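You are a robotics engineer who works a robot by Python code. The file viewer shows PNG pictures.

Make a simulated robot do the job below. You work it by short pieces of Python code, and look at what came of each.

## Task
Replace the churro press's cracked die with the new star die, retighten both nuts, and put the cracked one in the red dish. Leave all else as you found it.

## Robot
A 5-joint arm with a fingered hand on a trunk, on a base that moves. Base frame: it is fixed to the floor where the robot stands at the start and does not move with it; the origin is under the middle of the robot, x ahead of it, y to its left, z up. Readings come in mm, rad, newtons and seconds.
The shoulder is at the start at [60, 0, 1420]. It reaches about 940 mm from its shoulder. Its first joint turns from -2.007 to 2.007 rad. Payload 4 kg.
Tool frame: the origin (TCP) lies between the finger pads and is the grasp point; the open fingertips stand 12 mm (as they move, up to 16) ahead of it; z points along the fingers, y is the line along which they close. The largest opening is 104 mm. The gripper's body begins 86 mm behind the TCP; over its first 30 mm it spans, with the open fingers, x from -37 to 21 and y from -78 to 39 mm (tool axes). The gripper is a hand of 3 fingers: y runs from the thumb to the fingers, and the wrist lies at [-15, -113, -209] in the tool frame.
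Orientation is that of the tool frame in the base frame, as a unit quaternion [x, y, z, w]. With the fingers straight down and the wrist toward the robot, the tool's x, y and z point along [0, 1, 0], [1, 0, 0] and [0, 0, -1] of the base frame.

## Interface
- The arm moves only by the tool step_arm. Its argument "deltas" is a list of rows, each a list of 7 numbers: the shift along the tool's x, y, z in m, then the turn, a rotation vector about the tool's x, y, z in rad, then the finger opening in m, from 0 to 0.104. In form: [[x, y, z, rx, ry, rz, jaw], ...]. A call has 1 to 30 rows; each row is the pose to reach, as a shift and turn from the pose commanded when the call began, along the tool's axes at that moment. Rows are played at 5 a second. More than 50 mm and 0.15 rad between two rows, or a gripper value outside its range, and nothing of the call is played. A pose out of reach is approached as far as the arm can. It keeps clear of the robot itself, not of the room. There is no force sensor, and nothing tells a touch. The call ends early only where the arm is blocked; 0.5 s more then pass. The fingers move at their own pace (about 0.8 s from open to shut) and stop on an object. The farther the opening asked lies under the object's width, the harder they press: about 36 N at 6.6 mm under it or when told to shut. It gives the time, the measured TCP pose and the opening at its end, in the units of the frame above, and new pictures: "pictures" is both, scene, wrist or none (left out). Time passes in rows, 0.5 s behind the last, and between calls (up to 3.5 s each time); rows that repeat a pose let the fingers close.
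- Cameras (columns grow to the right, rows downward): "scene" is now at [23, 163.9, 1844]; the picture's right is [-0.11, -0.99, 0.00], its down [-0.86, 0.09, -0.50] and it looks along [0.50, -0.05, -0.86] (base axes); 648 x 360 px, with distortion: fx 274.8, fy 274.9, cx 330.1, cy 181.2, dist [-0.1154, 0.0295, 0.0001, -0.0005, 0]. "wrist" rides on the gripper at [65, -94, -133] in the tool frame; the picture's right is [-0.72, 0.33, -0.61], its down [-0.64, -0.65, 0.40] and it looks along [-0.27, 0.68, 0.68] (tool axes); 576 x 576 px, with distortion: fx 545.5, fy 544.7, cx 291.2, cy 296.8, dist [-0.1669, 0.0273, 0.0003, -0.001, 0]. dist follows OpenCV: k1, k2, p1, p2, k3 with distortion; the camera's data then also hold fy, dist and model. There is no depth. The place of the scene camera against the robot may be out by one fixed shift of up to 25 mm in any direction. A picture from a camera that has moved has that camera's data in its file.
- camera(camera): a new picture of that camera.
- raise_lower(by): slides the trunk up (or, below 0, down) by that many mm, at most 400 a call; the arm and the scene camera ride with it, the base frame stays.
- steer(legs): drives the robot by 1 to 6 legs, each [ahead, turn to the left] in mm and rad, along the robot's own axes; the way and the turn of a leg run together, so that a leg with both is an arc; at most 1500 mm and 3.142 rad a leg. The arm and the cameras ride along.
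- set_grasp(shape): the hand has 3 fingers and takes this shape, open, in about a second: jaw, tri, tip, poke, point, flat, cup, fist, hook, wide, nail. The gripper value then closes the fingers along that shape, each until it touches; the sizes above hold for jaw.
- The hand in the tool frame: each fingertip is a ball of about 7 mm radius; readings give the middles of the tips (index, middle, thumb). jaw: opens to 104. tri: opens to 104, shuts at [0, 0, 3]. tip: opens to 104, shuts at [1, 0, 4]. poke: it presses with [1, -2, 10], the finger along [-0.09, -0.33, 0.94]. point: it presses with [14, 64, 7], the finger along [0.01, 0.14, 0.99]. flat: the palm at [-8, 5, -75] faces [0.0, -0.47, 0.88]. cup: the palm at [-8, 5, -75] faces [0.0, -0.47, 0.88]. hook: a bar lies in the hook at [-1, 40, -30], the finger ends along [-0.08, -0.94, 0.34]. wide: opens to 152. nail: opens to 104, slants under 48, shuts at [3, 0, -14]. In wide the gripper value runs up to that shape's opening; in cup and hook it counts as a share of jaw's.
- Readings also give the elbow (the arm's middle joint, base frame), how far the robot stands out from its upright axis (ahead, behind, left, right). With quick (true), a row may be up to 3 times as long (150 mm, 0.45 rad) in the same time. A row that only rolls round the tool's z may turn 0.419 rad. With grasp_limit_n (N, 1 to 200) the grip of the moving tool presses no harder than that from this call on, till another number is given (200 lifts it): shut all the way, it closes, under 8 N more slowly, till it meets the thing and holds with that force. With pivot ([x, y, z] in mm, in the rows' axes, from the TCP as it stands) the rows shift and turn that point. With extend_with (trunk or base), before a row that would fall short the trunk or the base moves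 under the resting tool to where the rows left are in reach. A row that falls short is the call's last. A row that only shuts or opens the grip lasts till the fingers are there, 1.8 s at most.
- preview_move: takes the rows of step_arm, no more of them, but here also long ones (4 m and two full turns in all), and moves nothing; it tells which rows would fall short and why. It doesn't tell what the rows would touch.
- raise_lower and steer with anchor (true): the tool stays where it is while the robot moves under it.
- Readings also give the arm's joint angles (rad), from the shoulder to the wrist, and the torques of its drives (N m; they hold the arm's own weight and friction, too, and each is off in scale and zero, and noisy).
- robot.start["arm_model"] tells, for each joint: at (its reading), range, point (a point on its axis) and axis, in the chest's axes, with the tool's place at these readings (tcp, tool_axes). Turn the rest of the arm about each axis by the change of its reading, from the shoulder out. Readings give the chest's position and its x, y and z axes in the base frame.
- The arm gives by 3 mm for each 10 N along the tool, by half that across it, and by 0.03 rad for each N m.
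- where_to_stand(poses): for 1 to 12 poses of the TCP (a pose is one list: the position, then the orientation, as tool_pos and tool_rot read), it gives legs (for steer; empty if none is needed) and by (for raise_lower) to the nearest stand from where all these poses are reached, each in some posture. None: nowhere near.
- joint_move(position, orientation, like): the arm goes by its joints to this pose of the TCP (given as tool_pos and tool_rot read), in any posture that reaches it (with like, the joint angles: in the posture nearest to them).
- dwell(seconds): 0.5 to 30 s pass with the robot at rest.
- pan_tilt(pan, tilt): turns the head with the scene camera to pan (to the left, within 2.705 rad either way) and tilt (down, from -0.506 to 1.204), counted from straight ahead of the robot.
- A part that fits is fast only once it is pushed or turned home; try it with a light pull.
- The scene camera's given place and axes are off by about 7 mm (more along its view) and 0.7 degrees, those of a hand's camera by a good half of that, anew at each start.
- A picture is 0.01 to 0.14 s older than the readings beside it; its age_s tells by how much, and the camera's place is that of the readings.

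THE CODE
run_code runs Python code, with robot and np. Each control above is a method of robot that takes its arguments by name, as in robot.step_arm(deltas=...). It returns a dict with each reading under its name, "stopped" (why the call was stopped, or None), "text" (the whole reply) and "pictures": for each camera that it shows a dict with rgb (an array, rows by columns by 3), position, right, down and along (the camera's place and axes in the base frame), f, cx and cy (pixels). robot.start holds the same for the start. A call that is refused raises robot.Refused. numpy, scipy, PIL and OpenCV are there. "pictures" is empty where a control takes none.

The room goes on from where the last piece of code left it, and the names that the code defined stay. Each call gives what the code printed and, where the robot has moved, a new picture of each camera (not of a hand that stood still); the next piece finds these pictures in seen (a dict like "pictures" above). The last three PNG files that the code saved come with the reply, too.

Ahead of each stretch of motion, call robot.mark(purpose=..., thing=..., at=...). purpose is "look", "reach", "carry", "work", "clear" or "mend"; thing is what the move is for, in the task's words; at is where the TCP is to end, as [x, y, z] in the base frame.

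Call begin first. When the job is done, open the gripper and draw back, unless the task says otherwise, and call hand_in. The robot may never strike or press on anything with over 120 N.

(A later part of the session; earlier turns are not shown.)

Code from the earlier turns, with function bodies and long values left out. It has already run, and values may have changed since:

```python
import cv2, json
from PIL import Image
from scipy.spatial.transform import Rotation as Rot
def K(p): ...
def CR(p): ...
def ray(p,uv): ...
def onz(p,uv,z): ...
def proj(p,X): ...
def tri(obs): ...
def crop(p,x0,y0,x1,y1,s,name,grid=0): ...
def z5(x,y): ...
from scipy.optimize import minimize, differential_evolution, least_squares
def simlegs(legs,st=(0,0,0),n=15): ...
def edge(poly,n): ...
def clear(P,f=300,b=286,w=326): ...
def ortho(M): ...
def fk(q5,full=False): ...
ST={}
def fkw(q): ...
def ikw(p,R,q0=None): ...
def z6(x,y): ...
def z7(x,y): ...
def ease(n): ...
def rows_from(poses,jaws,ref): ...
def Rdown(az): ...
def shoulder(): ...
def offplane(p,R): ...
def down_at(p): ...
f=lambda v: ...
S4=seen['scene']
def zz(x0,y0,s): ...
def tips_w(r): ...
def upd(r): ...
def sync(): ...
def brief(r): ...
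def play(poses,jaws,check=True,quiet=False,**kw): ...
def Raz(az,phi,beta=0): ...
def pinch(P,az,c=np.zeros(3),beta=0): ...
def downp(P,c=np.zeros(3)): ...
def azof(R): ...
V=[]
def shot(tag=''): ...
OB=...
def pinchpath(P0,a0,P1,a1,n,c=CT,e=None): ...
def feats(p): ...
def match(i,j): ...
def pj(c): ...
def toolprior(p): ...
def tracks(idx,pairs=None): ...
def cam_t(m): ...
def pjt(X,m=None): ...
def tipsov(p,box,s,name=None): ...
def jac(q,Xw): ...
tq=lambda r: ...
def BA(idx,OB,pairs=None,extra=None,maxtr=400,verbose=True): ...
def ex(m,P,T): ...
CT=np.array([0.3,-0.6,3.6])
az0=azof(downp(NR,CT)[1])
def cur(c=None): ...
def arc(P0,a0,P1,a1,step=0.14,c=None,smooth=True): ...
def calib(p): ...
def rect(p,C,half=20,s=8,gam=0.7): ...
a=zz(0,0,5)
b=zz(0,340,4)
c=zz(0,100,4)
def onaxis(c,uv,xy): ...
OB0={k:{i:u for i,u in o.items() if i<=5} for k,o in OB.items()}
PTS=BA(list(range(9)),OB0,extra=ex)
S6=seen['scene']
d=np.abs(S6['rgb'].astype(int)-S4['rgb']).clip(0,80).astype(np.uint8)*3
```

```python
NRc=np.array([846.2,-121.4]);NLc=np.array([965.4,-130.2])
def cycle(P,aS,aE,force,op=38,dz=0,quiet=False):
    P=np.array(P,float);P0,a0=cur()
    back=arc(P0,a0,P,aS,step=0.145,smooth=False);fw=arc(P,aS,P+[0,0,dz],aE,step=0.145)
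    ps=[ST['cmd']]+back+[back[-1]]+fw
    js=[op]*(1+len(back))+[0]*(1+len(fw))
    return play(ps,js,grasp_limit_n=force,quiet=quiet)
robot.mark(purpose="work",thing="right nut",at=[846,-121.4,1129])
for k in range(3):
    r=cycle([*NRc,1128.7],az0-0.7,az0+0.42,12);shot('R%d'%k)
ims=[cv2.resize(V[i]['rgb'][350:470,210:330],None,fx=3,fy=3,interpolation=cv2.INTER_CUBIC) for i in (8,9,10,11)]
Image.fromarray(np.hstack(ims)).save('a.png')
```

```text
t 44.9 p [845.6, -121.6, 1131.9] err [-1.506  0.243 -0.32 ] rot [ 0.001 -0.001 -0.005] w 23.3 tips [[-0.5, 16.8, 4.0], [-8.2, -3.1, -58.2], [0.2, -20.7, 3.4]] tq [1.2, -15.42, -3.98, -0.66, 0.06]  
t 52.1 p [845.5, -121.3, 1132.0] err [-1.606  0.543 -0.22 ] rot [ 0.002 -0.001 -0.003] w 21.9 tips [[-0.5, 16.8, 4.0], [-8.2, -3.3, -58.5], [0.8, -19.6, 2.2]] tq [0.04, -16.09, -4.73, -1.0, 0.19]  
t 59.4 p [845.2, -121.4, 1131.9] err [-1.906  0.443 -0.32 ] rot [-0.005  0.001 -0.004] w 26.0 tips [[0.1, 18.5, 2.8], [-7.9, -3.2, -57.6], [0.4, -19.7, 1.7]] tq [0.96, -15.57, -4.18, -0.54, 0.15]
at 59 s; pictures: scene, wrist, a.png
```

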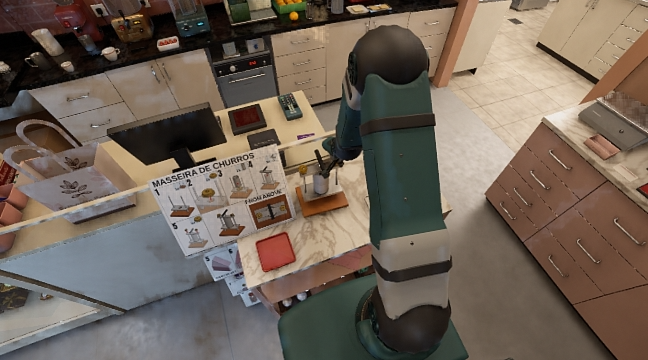

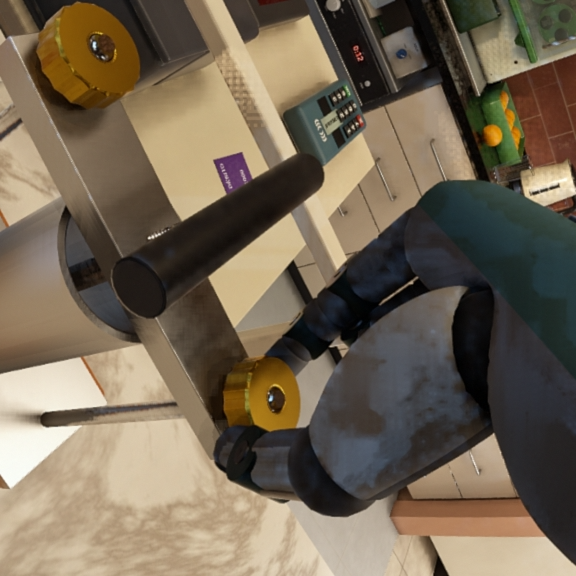

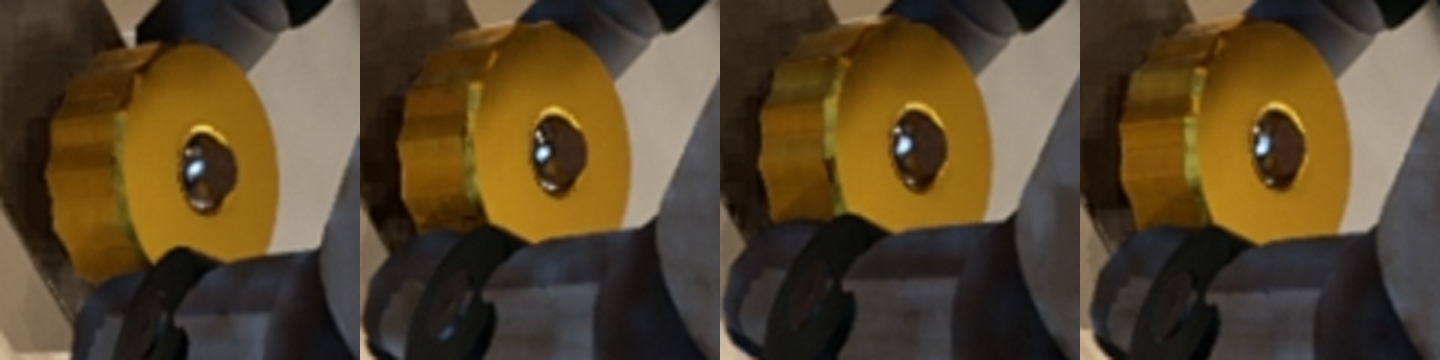

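```python
import time
def rel_rise(p,ref,boxN=(262,378,300,420),boxL=(40,10,140,110),boxR=(30,405,100,435),boxT=(105,255,175,320)):
    def sh(box):
        x0,y0,x1,y1=box;g=lambda q:cv2.cvtColor(q['rgb'],cv2.COLOR_RGB2GRAY).astype(np.float32)
        T=g(ref)[y0:y1,x0:x1];m=10;X0=max(0,x0-m);Y0=max(0,y0-m);I=g(p)[Y0:y1+m,X0:x1+m]
        res=cv2.matchTemplate(I,T,cv2.TM_CCOEFF_NORMED);res=cv2.resize(res,None,fx=10,fy=10,interpolation=cv2.INTER_CUBIC);_,mx,_,l=cv2.minMaxLoc(res)
        return np.array([(l[0]+.5)/10-.5+X0-x0,(l[1]+.5)/10-.5+Y0-y0]).round(1)
    return sh(boxN),sh(boxT),sh(boxR)
t0=time.time()
for k in range(4):
    r=cycle([*NRc,1129.3],az0-0.7,az0+0.42,12,dz=0.6);shot('R')
print(time.time()-t0)
for i in range(9,16): print(i,rel_rise(V[i],V[9]))
ims=[cv2.resize(V[i]['rgb'][350:470,210:330],None,fx=3,fy=3,interpolation=cv2.INTER_CUBIC) for i in (12,13,14,15)]
Image.fromarray(np.hstack(ims)).save('a.png')
```

```text
t 66.7 p [846.2, -121.8, 1133.3] err [-0.906  0.043 -0.12 ] rot [ 0.004 -0.002 -0.003] w 24.0 tips [[-0.1, 17.2, 4.0], [-8.3, -2.4, -57.7], [0.9, -20.3, 2.9]] tq [0.86, -15.77, -3.6, -0.66, 0.21]  
t 74.1 p [845.9, -122.3, 1132.8] err [-1.206 -0.457 -0.62 ] rot [-0.004  0.003  0.   ] w 24.2 tips [[0.1, 16.3, 3.7], [-8.0, -3.0, -58.6], [1.3, -20.4, 2.3]] tq [1.26, -16.43, -4.36, -0.82, 0.1]  
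t 81.4 p [845.4, -123.1, 1132.7] err [-1.706 -1.257 -0.72 ] rot [ 0.002 -0.001 -0.001] w 22.7 tips [[0.1, 16.3, 3.7], [-9.6, -3.6, -59.6], [-1.3, -21.3, 2.4]] tq [-1.34, -14.25, -3.09, -0.29, 0.28]  
t 88.6 p [847.4, -122.0, 1131.4] err [ 0.294 -0.157 -2.02 ] rot [-0.004  0.001  0.   ] w 24.9 tips [[0.1, 16.3, 3.7], [-7.7, -2.8, -58.7], [0.6, -21.4, 1.8]] tq [1.23, -15.68, -3.53, -0.56, 0.07]  
36.50473594665527
9 (array([-0.1, -0.1]), array([-0. , -0.1]), array([ 0.1, -0.1]))
10 (array([ 0.1, -1.8]), array([-2.5,  0.1]), array([ 2.1, -0.4]))
11 (array([-0.1, -1.6]), array([ 1.3, -3.7]), array([-2.4, -0.9]))
12 (array([-2.1, -0.2]), array([-2.3, -0.4]), array([-0.6, -0.9]))
13 (array([-1.8, -0.4]), array([-2.3, -0.7]), array([-2.6, -0.1]))
14 (array([-5.2, -2.6]), array([-8.5, -1.7]), array([-3.4, -0.9]))
15 (array([0.4, 0.4]), array([-3. ,  1.4]), array([-0.8,  0.6]))
at 89 s; pictures: scene, wrist, a.png
```

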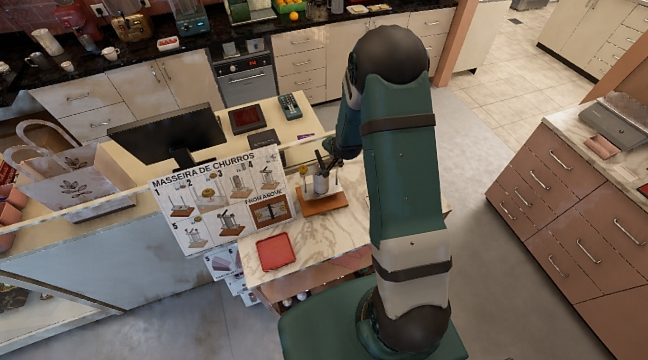

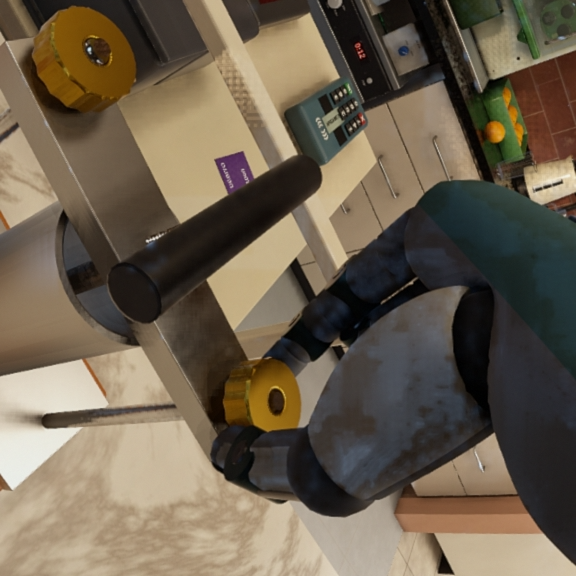

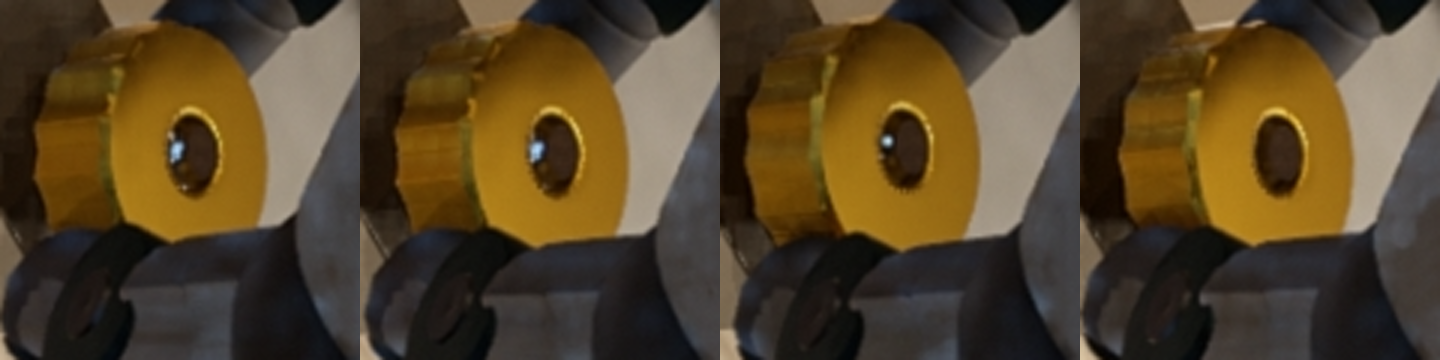

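```python
def mktracks_map():
    D=[];XX=[]
    for t,X in zip(ST['T'],ST['X']):
        for i,u in t.items():
            kp=V[i]['kp'];k=np.argmin(np.abs(kp-u).sum(1))
            if np.abs(kp[k]-u).sum()<1e-3 and np.linalg.norm(proj(V[i]['c'],X)[0]-u)<0.8:
                if 825<X[0]<990 and -170<X[1]<-70 and X[2]>1000: continue
                D.append(V[i]['de'][k]);XX.append(X)
    ST['map']=(np.array(D),np.array(XX));print(len(D))
def locate(p,verbose=False):
    kp,de=feats(p);D,XX=ST['map'];pt,Rt=toolprior(p);c,R=cam_t(ST['m'])
    cc=(XX-(pt+Rt@c))@(Rt@R);ok=(cc[:,2]>50)&(np.abs(cc[:,:2]/cc[:,2:]).max(1)<0.7);uv=pj(cc[ok]);D=D[ok];XX=XX[ok]
    M={}
    for u,d,X in zip(uv,D,XX):
        near=np.where(np.linalg.norm(kp-u,axis=1)<7)[0]
        if len(near):
            ds=np.linalg.norm(de[near]-d,axis=1);k=near[ds.argmin()]
            if ds.min()<230 and (k not in M or M[k][0]>ds.min()): M[k]=(ds.min(),X)
    U=kp[list(M)];X=np.array([m[1] for m in M.values()]).reshape(-1,3)
    def pose(x):
        R2=Rot.from_rotvec(x[3:]/200).as_matrix()@Rt;return pt+x[:3],R2
    def res(x):
        p2,R2=pose(x);return (pj((X-(p2+R2@c))@(R2@R))-U)/0.5
    x=np.zeros(6);w=np.ones(len(U))
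    for it in range(5):
        x=least_squares(lambda x:np.r_[(res(x)*w[:,None]).ravel(),x/[.5,.5,.5,.45,.45,.45]],x).x
        e=np.linalg.norm(res(x),axis=1);w=1/np.sqrt(1+(e/max(1.2,4-it))**2)
    p2,R2=pose(x);Rc=R2@R;p['tp']=(p2,R2);p['c']=dict(p,position=p2+R2@c,right=Rc[:,0],down=Rc[:,1],along=Rc[:,2])
    if verbose: print('loc',len(U),(e<2).sum(),x)
    return p['c']
def yellow(rgb):
    f=rgb.astype(np.float32)+1;return np.clip(((f[...,0]-f[...,2])/(f[...,0]+f[...,2])-0.25)/0.45,0,1)
def samp(img,uv): return cv2.remap(img,uv[None,:,0].astype(np.float32),uv[None,:,1].astype(np.float32),cv2.INTER_LINEAR)[0]
def nuth(p,xy,zs=np.arange(1130,1160,.1),span=0.6):
    c=p['c'];Y=yellow(p['rgb']);d=np.array(xy[:2])-c['position'][:2];a0=np.arctan2(d[1],d[0]);an=a0+np.linspace(-span,span,30)
    u=np.c_[np.cos(an),np.sin(an)];sc=[]
    for z in zs:
        f=lambda r_:samp(Y,pj((np.c_[np.array(xy[:2])+r_*u,np.full(30,z)]-c['position'])@CR(c))).mean()
        sc.append(f(13.3)+f(12.8)-f(14.7)-f(15.2))
    return round(float(zs[np.argmax(sc)]),1)
PTS=BA([0,1,2,3,4,5,6,7,8,9,12],OB0,extra=ex,maxtr=900);mktracks_map()
for i in range(8,16):
    locate(V[i],True);print(i,nuth(V[i],NRc),nuth(V[i],NLc),onz(V[i]['c'],(0,0),0)[:0])
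```

```text
mount [ 0.671 -3.463 -9.283  0.571 -0.686  1.244] sd [0.432 0.722 0.96  0.196 0.539 0.679] med px 0.19612191852483013 pose rms [0.477 0.447 0.34  0.376 0.59  0.756] 
extra [ 0.39   0.178  0.092 -0.291 -0.547 -0.042  0.072  0.063  0.757 -0.405  0.462 -0.484 -0.165  0.638]
nutR [ 846.238 -121.032 1134.74 ] [0.3 0.2 0.3 0.4 0.2 0.5]
cbT [ 833.377 -106.212 1118.276] [0.2 0.2]
cbB [ 833.982 -105.615 1108.059] [0. 0.]
Tn [ 909.33  -80.97 1154.92] [0.5 0.7 0.5]
plR [834.153 -86.08  990.966] [0. 0.]
rodR [ 846.971 -120.414  995.395] [0.2 0.5 0.6 0.2 0.8]
2261
loc 253 219 [-0.158  0.283 -0.075 -0.226 -1.647 -1.903]
8 1134.8 1134.9 []
loc 260 238 [ 0.704  0.152 -0.333 -0.18   0.021  0.033]
9 1134.7 1134.8 []
loc 223 191 [ 0.358  0.303 -0.674  0.57  -1.591 -1.783]
10 1134.7 1134.5 []
loc 230 186 [ 0.878 -0.238  0.097 -0.03   0.593  0.356]
11 1135.2 1135.1 []
loc 256 233 [-0.226 -0.52  -0.195 -0.058  0.47   0.492]
12 1135.1 1134.7 []
loc 226 202 [-0.035  0.501 -0.434  0.373 -0.189 -0.083]
13 1135.4 1134.8 []
loc 215 175 [ 0.363  0.472 -0.34  -0.137 -0.439 -1.065]
14 1135.3 1134.5 []
loc 228 198 [ 0.583 -0.323 -0.251  0.816 -0.817 -0.967]
15 1135.6 1134.5 []
at 89 s; pictures: none, as the robot has not moved
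```

```python
ims=[rect(V[i],[*NRc,1134.7],half=24,s=12) for i in (8,9,15)]
for im in ims: cv2.circle(im,(288,288),14*12,(0,255,0),1);cv2.circle(im,(288,288),4*12,(0,255,0),1)
Image.fromarray(np.hstack(ims)).save('a.png')
c=V[15]['c'];d=np.r_[NRc,1135]-c['position'];print(np.degrees(np.arctan2(-d[2],np.hypot(*d[:2]))))
```

```text
38.00848771203206
at 89 s; pictures: a.png
```

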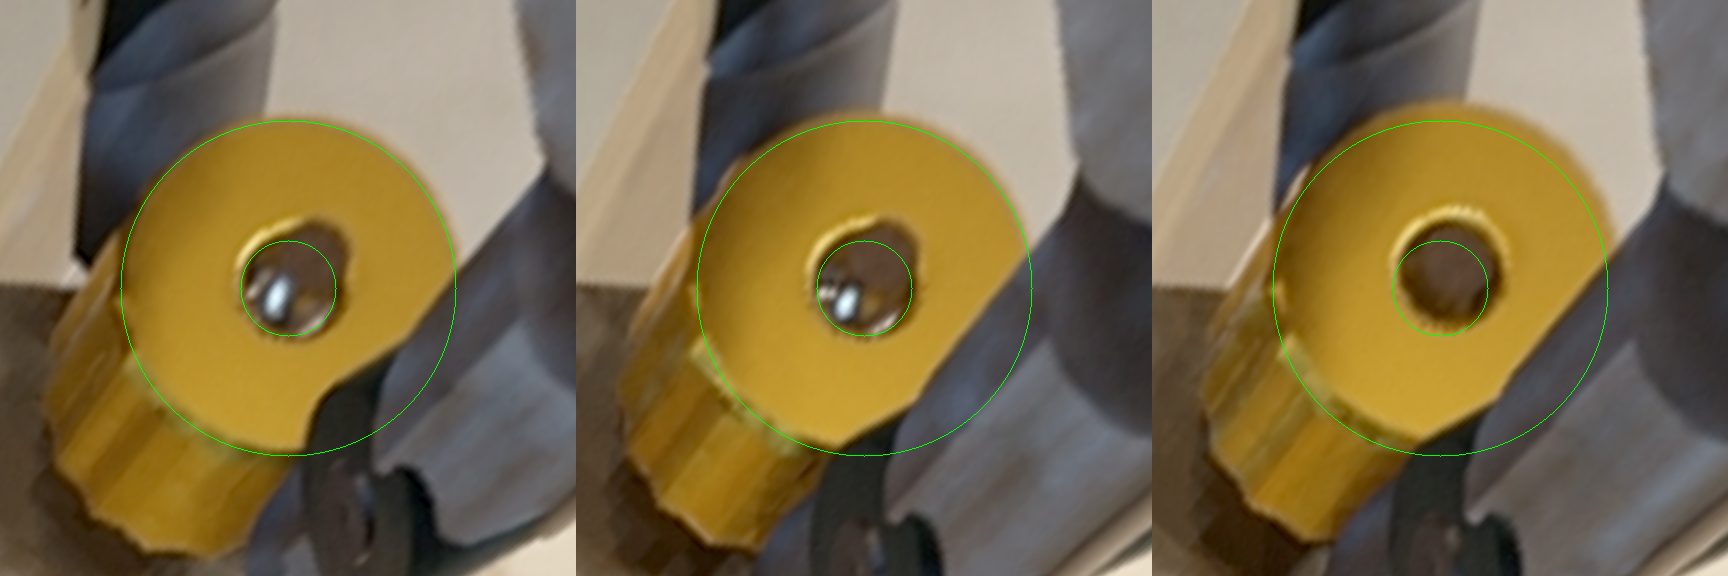

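```python
NS=8
for k in range(5):
    r=cycle([*NRc,1129.8],az0-0.7,az0+0.42,10,dz=2.5);p=shot('R');locate(p);NS+=1
    h=nuth(p,NRc);hl=nuth(p,NLc);print(NS,h,hl,round(h-hl,1))
    if h-hl>3.0+0.25*k: break
ims=[cv2.resize(q['rgb'][340:470,200:330],None,fx=3,fy=3,interpolation=cv2.INTER_CUBIC) for q in V[-4:]]
Image.fromarray(np.hstack(ims)).save('a.png')
```

```text
t 96.0 p [846.5, -122.1, 1134.3] err [-0.606 -0.257 -1.52 ] rot [-0.002 -0.001 -0.002] w 23.0 tips [[0.1, 16.3, 3.7], [-8.2, -2.0, -59.4], [1.1, -20.0, 3.2]] tq [0.5, -16.87, -4.44, -0.91, 0.12]  
9 1135.7 1134.4 1.3
t 103.3 p [845.3, -123.0, 1134.0] err [-1.806 -1.157 -1.82 ] rot [ 0.002 -0.003 -0.005] w 23.6 tips [[1.3, 17.4, 4.3], [-8.9, -2.1, -59.2], [1.1, -20.0, 3.2]] tq [0.41, -17.31, -3.89, -0.83, 0.12]  
10 1135.8 1134.4 1.4
t 110.4 p [845.8, -122.8, 1133.9] err [-1.306 -0.957 -1.92 ] rot [-0.004  0.001 -0.002] w 22.6 tips [[0.4, 16.9, 4.4], [-8.4, -2.3, -58.3], [1.1, -20.0, 3.2]] tq [0.39, -16.76, -5.07, -1.0, 0.19]  
11 1136.1 1134.6 1.5
t 117.5 p [845.5, -122.7, 1133.5] err [-1.606 -0.857 -2.321] rot [-0.002  0.001 -0.002] w 23.9 tips [[0.4, 16.9, 4.4], [-8.4, -2.3, -58.3], [1.1, -20.0, 3.2]] tq [0.34, -17.56, -4.74, -0.97, 0.19]  
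12 1136.2 1134.5 1.7
t 124.7 p [845.5, -122.9, 1134.0] err [-1.605 -1.057 -1.821] rot [-0.004  0.003  0.   ] w 24.4 tips [[0.4, 16.9, 4.4], [-8.6, -3.1, -58.6], [0.1, -21.3, 2.5]] tq [1.59, -16.67, -3.4, -0.51, 0.07]  
13 1136.2 1134.3 1.9
at 125 s; pictures: scene, wrist, a.png
```

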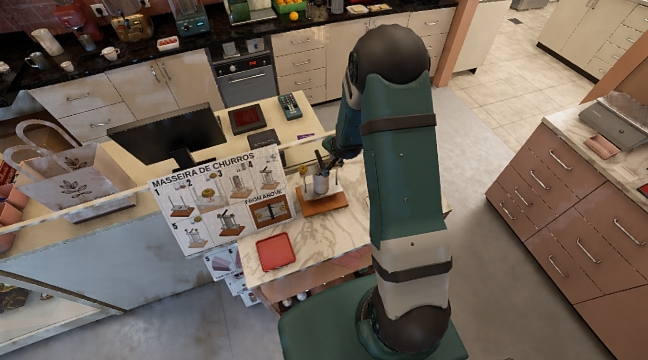

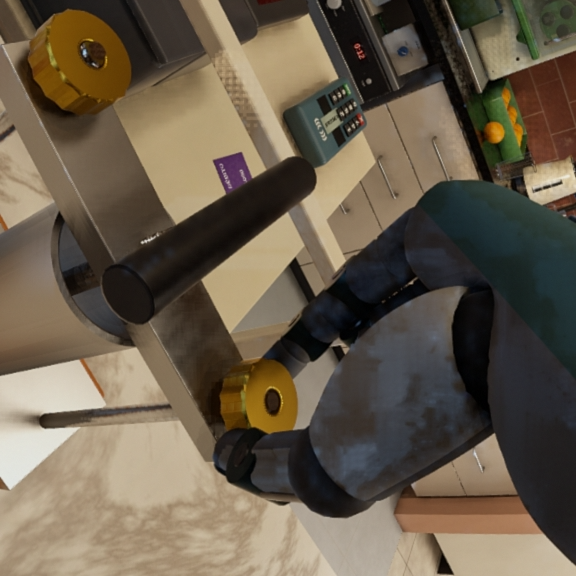

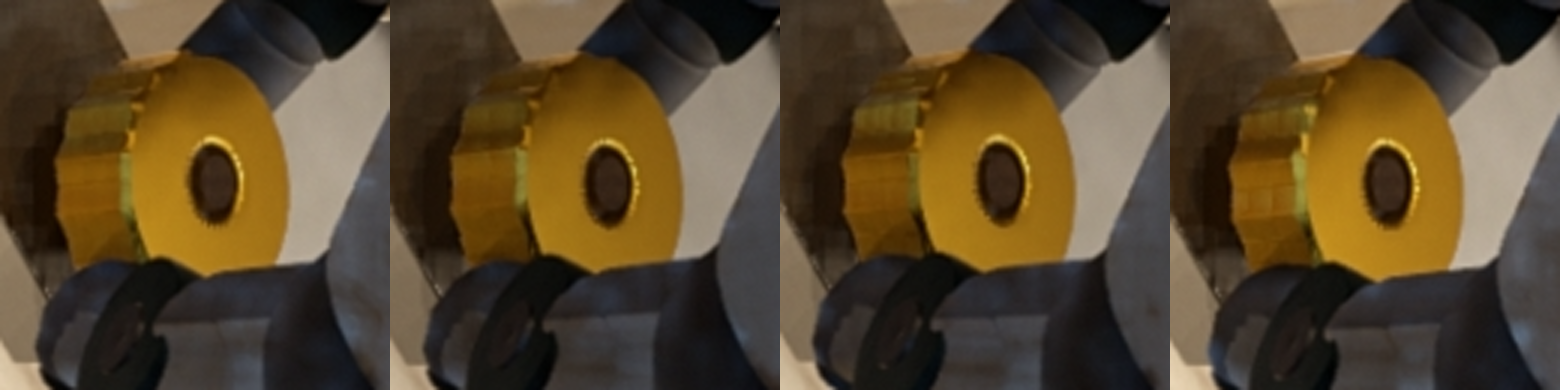

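```python
hp=1.9
for k in range(6):
    r=cycle([*NRc,1130.3],az0-0.75,az0+0.44,10,dz=2.8,quiet=True);p=shot('R');locate(p);NS+=1
    h=nuth(p,NRc);hl=nuth(p,NLc);print(NS,h,hl,round(h-hl,1),r['width'],tq(r),(ST['p']-ST['cmd'][0]))
    if h-hl>hp+0.9: break
    hp=h-hl
ims=[cv2.resize(q['rgb'][340:470,200:330],None,fx=3,fy=3,interpolation=cv2.INTER_CUBIC) for q in V[-4:]]
Image.fromarray(np.hstack(ims)).save('a.png')
```

```text
14 1136.7 1134.7 2.0 22.5 [  0.35 -17.65  -5.56  -1.31   0.13] [-1.572  0.613 -1.106]
15 1137.2 1135.1 2.1 25.5 [  0.32 -18.2   -4.41  -0.87   0.21] [-2.072 -0.487 -1.406]
16 1137.1 1134.7 2.4 20.8 [  0.38 -17.03  -4.68  -0.98   0.15] [-2.472 -0.287 -0.906]
17 1137.4 1134.9 2.5 23.4 [  0.84 -17.73  -4.51  -0.99   0.11] [-0.872 -0.587 -1.806]
18 1137.5 1134.8 2.7 24.3 [  1.46 -18.44  -6.08  -1.51   0.07] [-0.972 -0.487 -2.106]
19 1137.9 1135.1 2.8 21.8 [  0.4  -16.82  -5.29  -1.03   0.24] [-0.972 -0.087 -1.906]
at 168 s; pictures: scene, wrist, a.png
```

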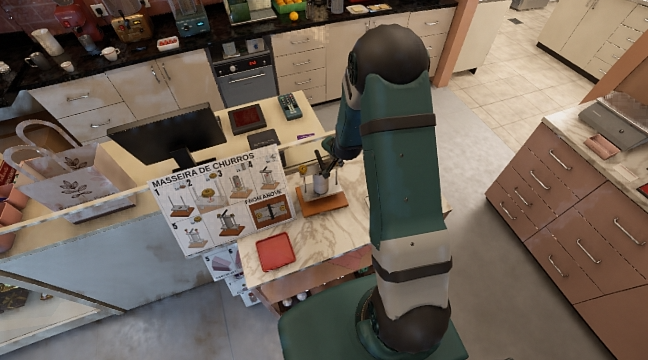

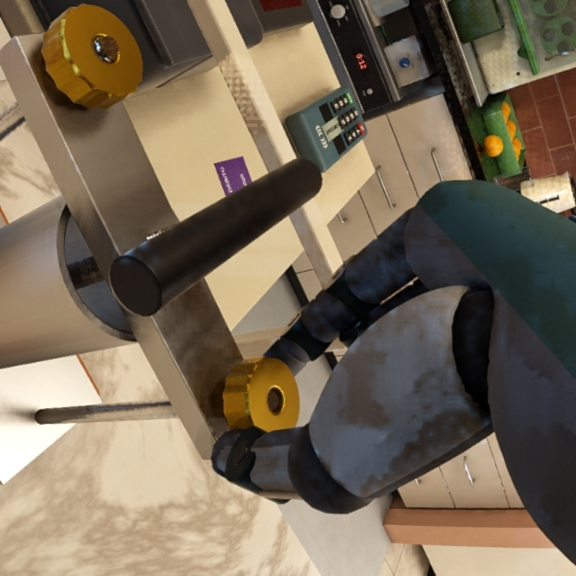

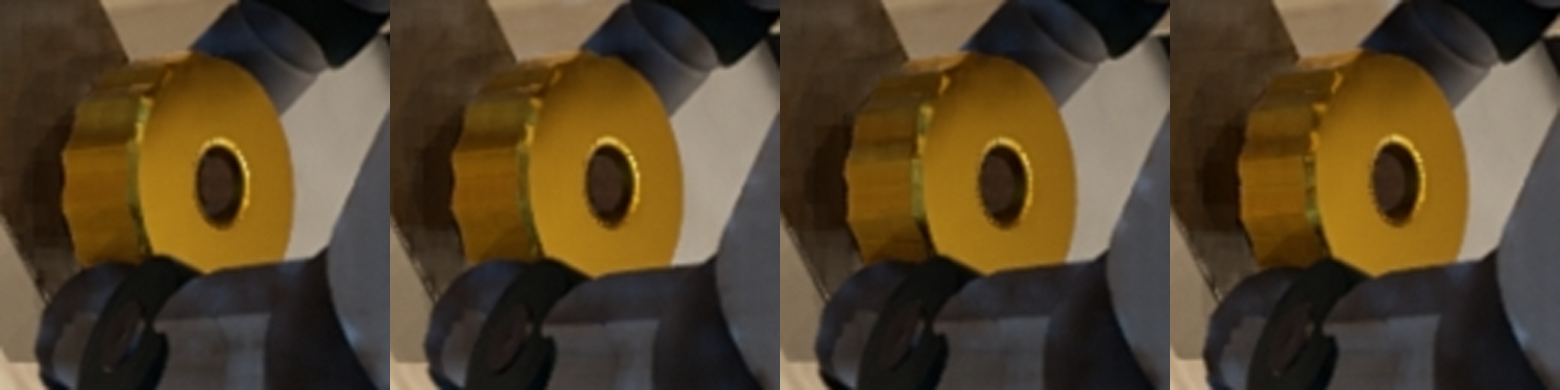

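```python
CI=np.array([0.0,28.9,4.0])
def orb(xy,th,z,rad=10.3): return downp([xy[0]+rad*np.cos(th),xy[1]+rad*np.sin(th),z],CI)
robot.mark(purpose="work",thing="right nut",at=[850,-103,1146])
P0,a0=cur()
ps=[ST['cmd']]+arc(P0,a0,[*NRc,1150],az0,smooth=False)+[orb(NRc,az0,1150),orb(NRc,az0,1148)]
r=play(ps,44);t_free=tq(r)
r=play([orb(NRc,az0,1144),orb(NRc,az0,1142)],44);p=shot('crank');locate(p,True);print(nuth(p,NRc),tq(r)-t_free)
Image.fromarray(tipsov(p,(170,260,400,550),4)).save('a.png')
```

```text
t 170.8 p [849.8, -103.4, 1151.4] err [-0.769 -0.08  -0.6  ] rot [-0.    -0.002 -0.003] w 43.1 tips [[0.2, 29.6, 3.4], [-9.2, -4.0, -47.6], [0.0, -29.6, 3.4]] tq [0.77, -15.09, -3.96, -0.49, 0.13]  
t 171.4 p [850.0, -105.2, 1149.6] err [-0.568 -1.88   3.6  ] rot [-0.014 -0.    -0.003] w 43.5 tips [[0.4, 28.0, 3.7], [-9.2, -4.0, -47.6], [0.0, -29.6, 3.4]] tq [0.42, -9.98, -0.61, 0.7, 0.13]  
loc 190 124 [ 0.236  1.425 -0.125  0.595  0.077  0.209]
1137.5 [-0.35  5.11  3.35  1.19  0.  ]
at 171 s; pictures: scene, wrist, a.png
```

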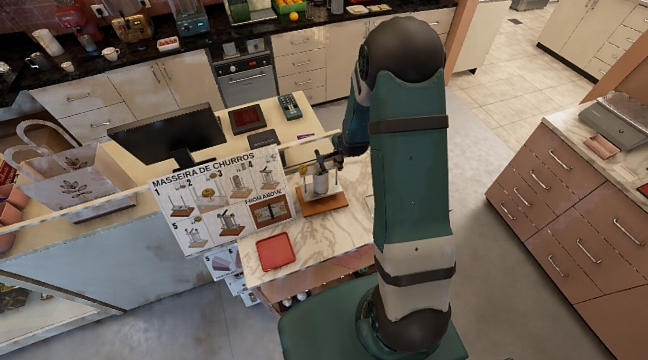

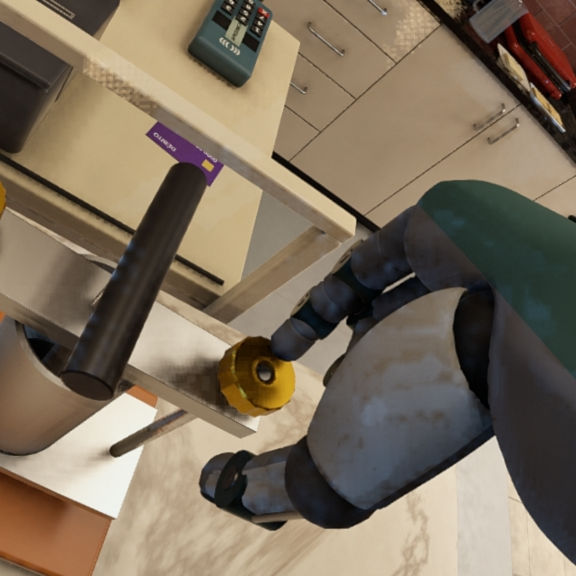

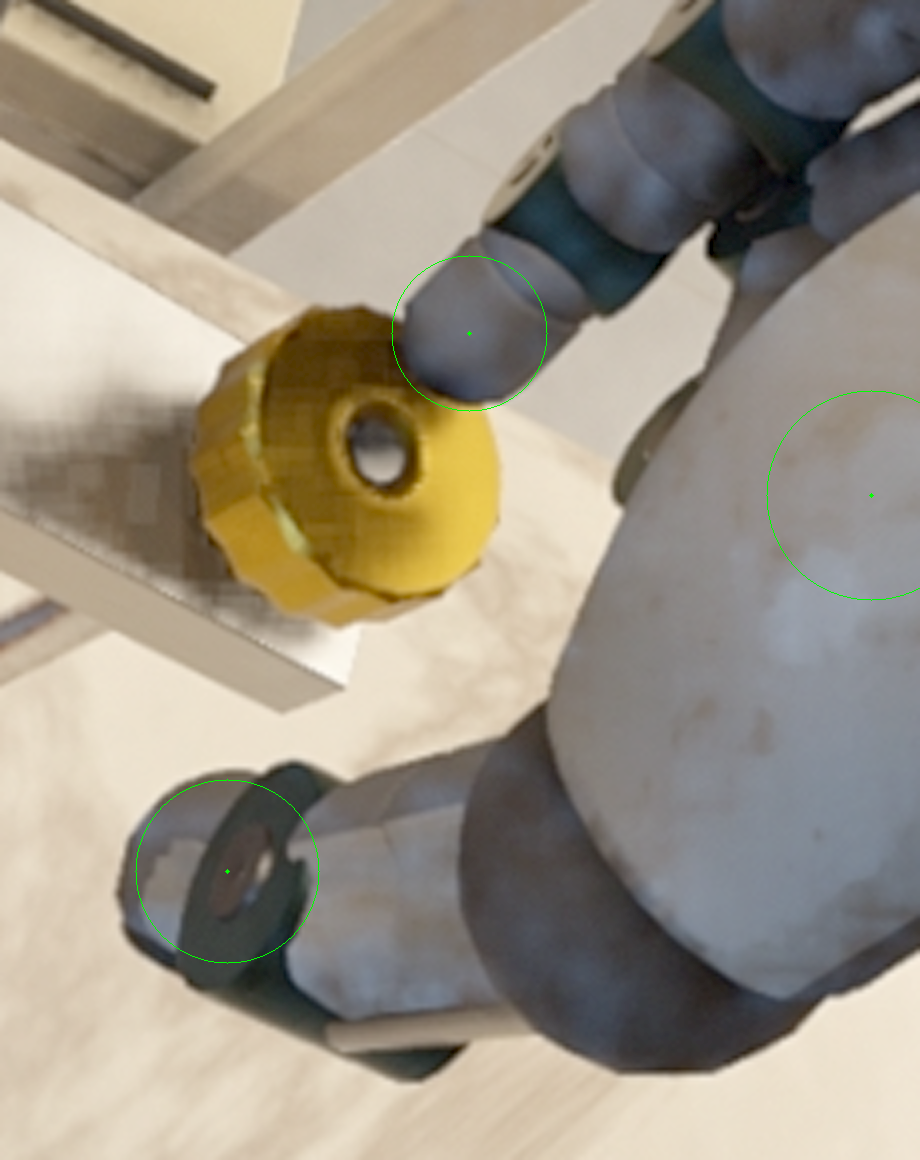

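```python
def crank(xy,th0,turns,z0,sgn=1,per=10,pitch=0.8,rad=10.3):
    n=int(round(turns*per));return play([orb(xy,th0+sgn*2*np.pi*(i+1)/per,z0+sgn*pitch*(i+1)/per,rad) for i in range(n)],44)
def nutfit(p,xy,zs=np.arange(1130,1160,.1)):
    # silhouette of the fluted band, seen from the side not hidden by the finger
    c=p['c'];Y=yellow(p['rgb']);d=np.array(xy[:2])-c['position'][:2];a0=np.arctan2(d[1],d[0]);an=a0+np.pi+np.linspace(-.7,.7,30)
    u=np.c_[np.cos(an),np.sin(an)];sc=[]
    for z in zs:
        f=lambda r_:samp(Y,pj((np.c_[np.array(xy[:2])+r_*u,np.full(30,z-10)]-c['position'])@CR(c))).mean()
        sc.append(f(13.3)+f(12.8)-f(14.7)-f(15.2))
    return round(float(zs[np.argmax(sc)]),1)
print(nutfit(V[-1],NRc))
r=crank(NRc,az0,2,1142.6);p=shot('crank');locate(p,True);print(nuth(p,NRc),nutfit(p,NRc),tq(r)-t_free)
ims=[cv2.resize(q['rgb'][310:450,190:330],None,fx=4,fy=4,interpolation=cv2.INTER_CUBIC) for q in V[-2:]]
Image.fromarray(np.hstack(ims)).save('a.png')
```

```text
1137.2
t 175.8 p [849.3, -101.5, 1148.7] err [-1.268  1.82   0.5  ] rot [-0.002  0.    -0.005] w 39.7 tips [[0.4, 22.2, 3.1], [-9.2, -4.0, -47.6], [0.0, -29.6, 3.4]] tq [-0.87, -13.73, -5.67, -1.0, 0.32]  
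loc 196 133 [-0.318  0.334 -0.164 -0.179  0.127  0.267]
1137.8 1137.0 [-1.64  1.36 -1.71 -0.51  0.19]
at 176 s; pictures: scene, wrist, a.png
```

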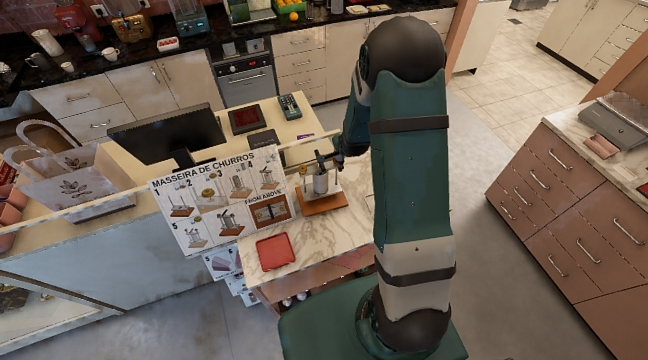

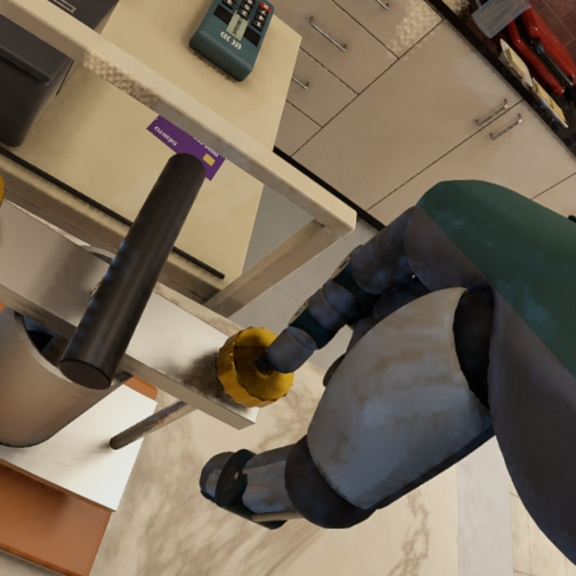

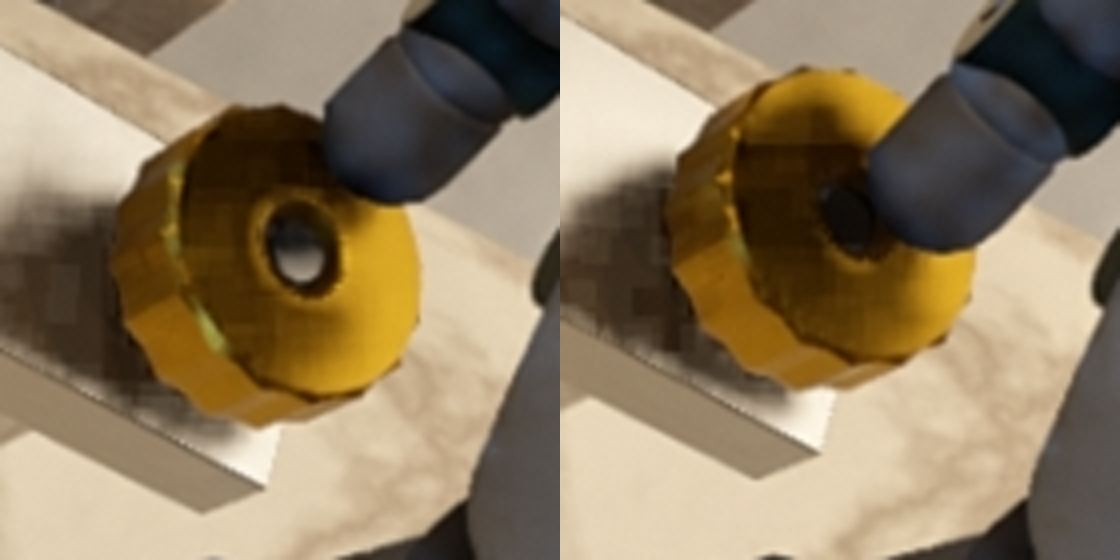

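```python
robot.mark(purpose="work",thing="right nut",at=[846.2,-121.4,1136])
up=orb(NRc,az0,1151)
mid=pinch([*NRc,1150],az0-0.12,CT)
dn=[pinch([*NRc,z],az0-a_,CT) for z,a_ in ((1143,.22),(1136,.32),(1132,.4))]
fw=arc([*NRc,1132],az0-.4,[*NRc,1136.5],az0)
ps=[up,mid]+dn+[dn[-1]]+fw
r=play(ps,[44,44,42,40,38]+[0]*(1+len(fw)),grasp_limit_n=10);p=shot('pull');locate(p,True);print(nuth(p,NRc),nutfit(p,NRc))
Image.fromarray(tipsov(p,(170,260,400,550),4)).save('a.png')
```

```text
t 179.7 p [844.4, -122.4, 1136.7] err [-1.368 -0.487 -3.4  ] rot [-0.004  0.002 -0.005] w 24.2 tips [[0.1, 17.8, 4.7], [-9.5, -2.8, -57.7], [-0.7, -21.0, 2.7]] tq [0.12, -19.48, -6.51, -1.36, 0.32]  
loc 201 129 [-0.204  0.249  0.13   0.105  0.204  0.473]
1138.1 1137.1
at 180 s; pictures: scene, wrist, a.png
```

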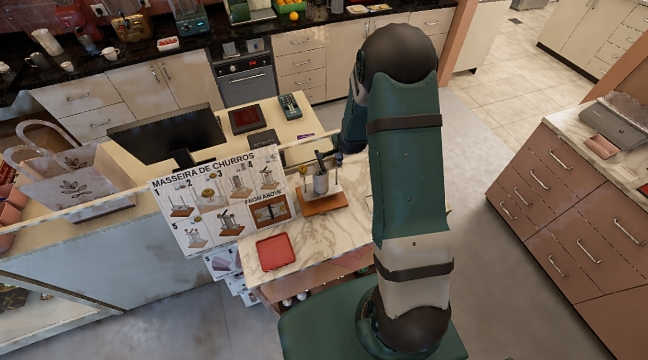

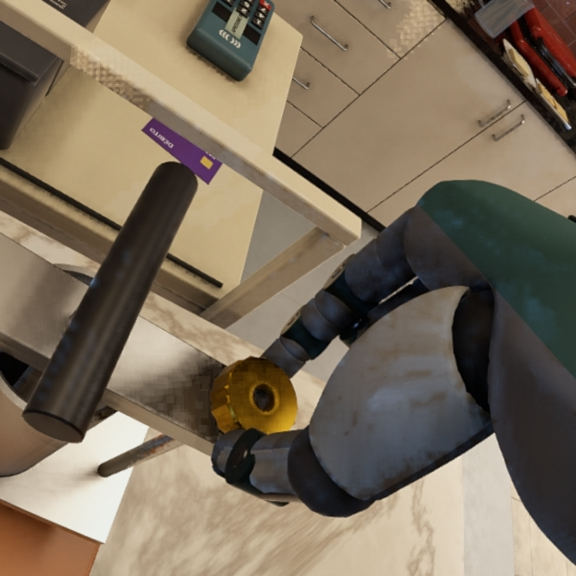

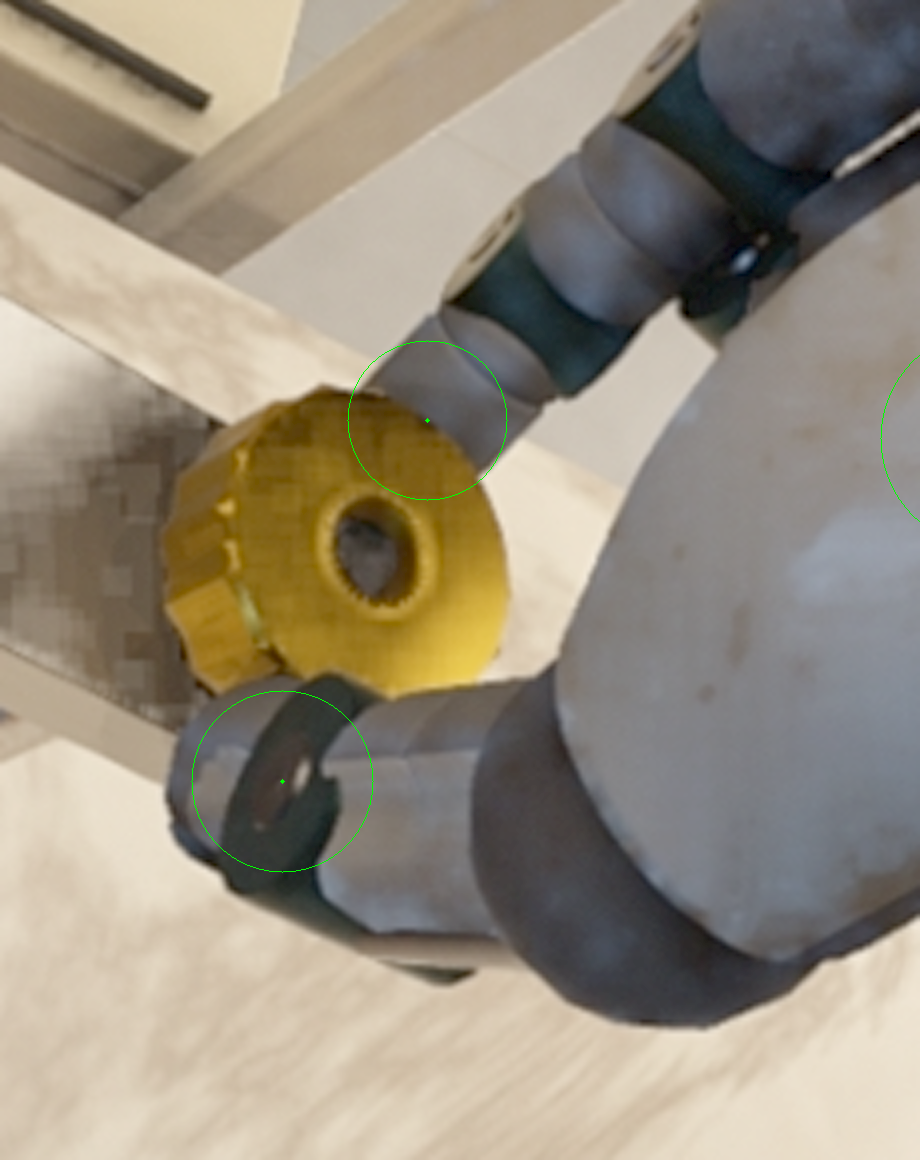

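```python
def cycle(P,aS,aE,force,op=39,dz=0,quiet=True):
    P=np.array(P,float);P0,a0=cur()
    back=arc(P0,a0,P,aS,step=0.24,smooth=True);fw=arc(P,aS,P+[0,0,dz],aE,step=0.17)
    ps=[ST['cmd']]+back+[back[-1]]+fw
    js=[op]*(1+len(back))+[0]*(1+len(fw))
    rows=rows_from(ps,js,ST['cmd'])
    return play(ps,js,grasp_limit_n=force,quiet=quiet,quick=True)
robot.mark(purpose="work",thing="right nut",at=[846.2,-121.4,1134])
hp=3.4
for k in range(10):
    r=cycle([*NRc,1128.2+hp],az0-0.78,az0+0.46,10,dz=2.5);p=shot('R');locate(p);NS+=1
    h=nuth(p,NRc);hl=nuth(p,NLc);print(NS,r['clock'],h,hl,round(h-hl,1),r['width'],tq(r),(ST['p']-ST['cmd'][0]))
    if h-hl>hp+1.0: break
    hp=0.5*(hp+.17)+0.5*(h-hl)
ims=[cv2.resize(q['rgb'][340:470,200:330],None,fx=3,fy=3,interpolation=cv2.INTER_CUBIC) for q in V[-4:]]
Image.fromarray(np.hstack(ims)).save('a.png')
```

```text
20 185.2 1138.3 1135.0 3.3 24.7 [  0.9  -17.05  -3.97  -0.81   0.08] [-0.939 -0.22  -0.891]
21 191.3 1138.6 1135.1 3.5 24.5 [ -1.   -15.28  -3.23  -0.32   0.34] [-1.339 -0.52  -1.126]
22 197.6 1138.8 1135.0 3.8 22.5 [  0.9  -17.25  -4.48  -0.96   0.08] [-1.239 -0.52  -1.843]
23 203.5 1138.9 1134.9 4.0 24.7 [  0.02 -16.92  -4.22  -0.9    0.16] [-1.339 -0.42  -1.652]
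24 209.6 1139.2 1134.9 4.3 21.7 [  0.48 -16.39  -4.31  -0.99   0.14] [-2.139 -0.42  -0.956]
25 215.9 1139.3 1134.9 4.4 22.3 [  0.87 -17.92  -5.89  -1.51   0.09] [-2.139 -0.02  -1.209]
26 222.2 1141.4 1135.0 6.4 24.8 [  0.86 -15.24  -3.25  -0.61   0.17] [-1.039 -0.42  -1.785]
at 222 s; pictures: scene, wrist, a.png
```

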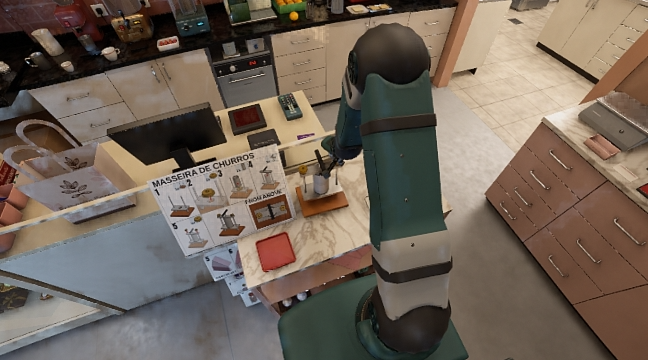

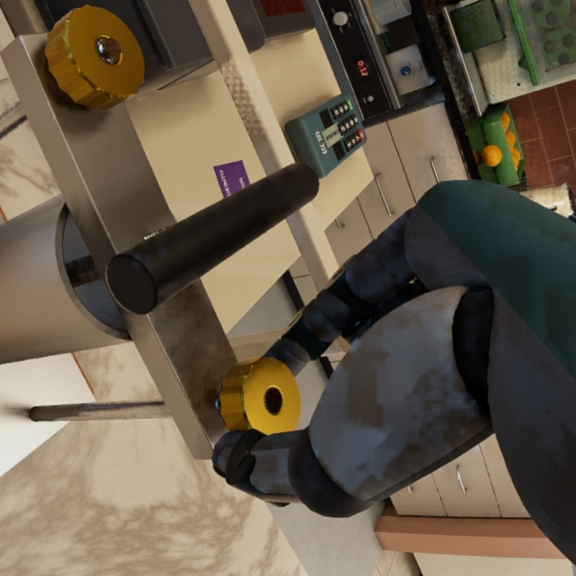

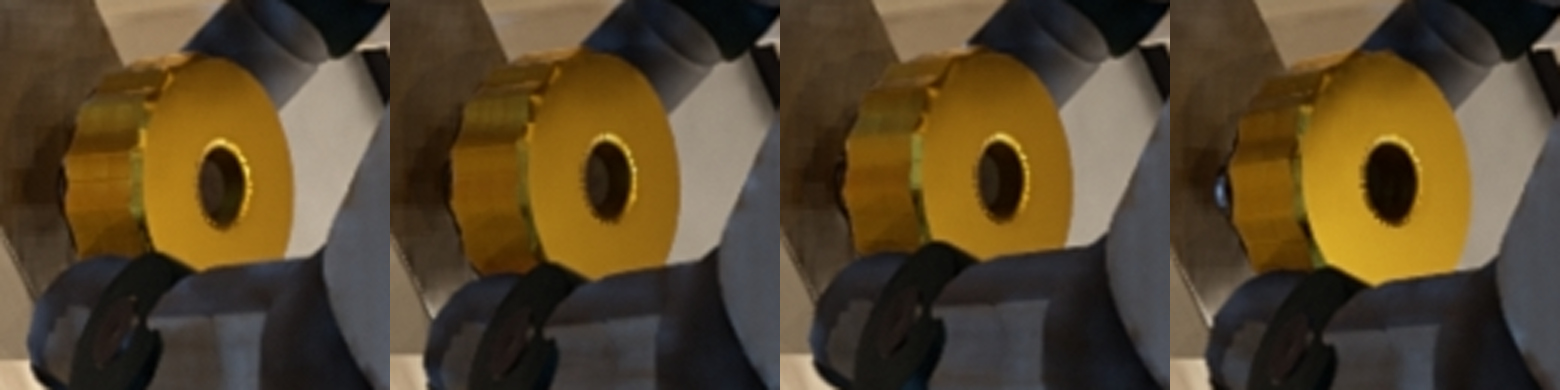

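```python
X=ST['X'];Xt=X[(X[:,2]>905)&(X[:,2]<930)&(X[:,1]>-300)&(X[:,0]>600)&(X[:,0]<1100)];print(len(Xt),np.percentile(Xt[:,2],[25,50,75]))
robot.mark(purpose="carry",thing="right nut",at=[846.2,-121.4,1170])
P0,a0=cur()
ps=arc(P0,a0,P0+[0,0,2],az0)
P1=P0+[0,0,2]
ps+=[downp(P1+[0,0,z],CT) for z in (3,7,12,18,27)]
r=play(ps,0);p=shot('nutR up');locate(p,True)
Image.fromarray(tipsov(p,(130,300,360,550),4)).save('a.png')
```

```text
236 [920.322 921.262 922.334]
t 224.9 p [845.5, -122.0, 1166.8] err [-0.267 -0.088 -0.894] rot [-0.002 -0.002 -0.003] w 24.8 tips [[1.5, 16.5, 3.5], [-8.4, -1.9, -56.8], [0.4, -20.2, 2.7]] tq [0.78, -15.18, -5.28, -0.81, 0.17]  
loc 211 157 [-0.033  0.501 -0.473  0.043  0.14   0.227]
at 225 s; pictures: scene, wrist, a.png
```

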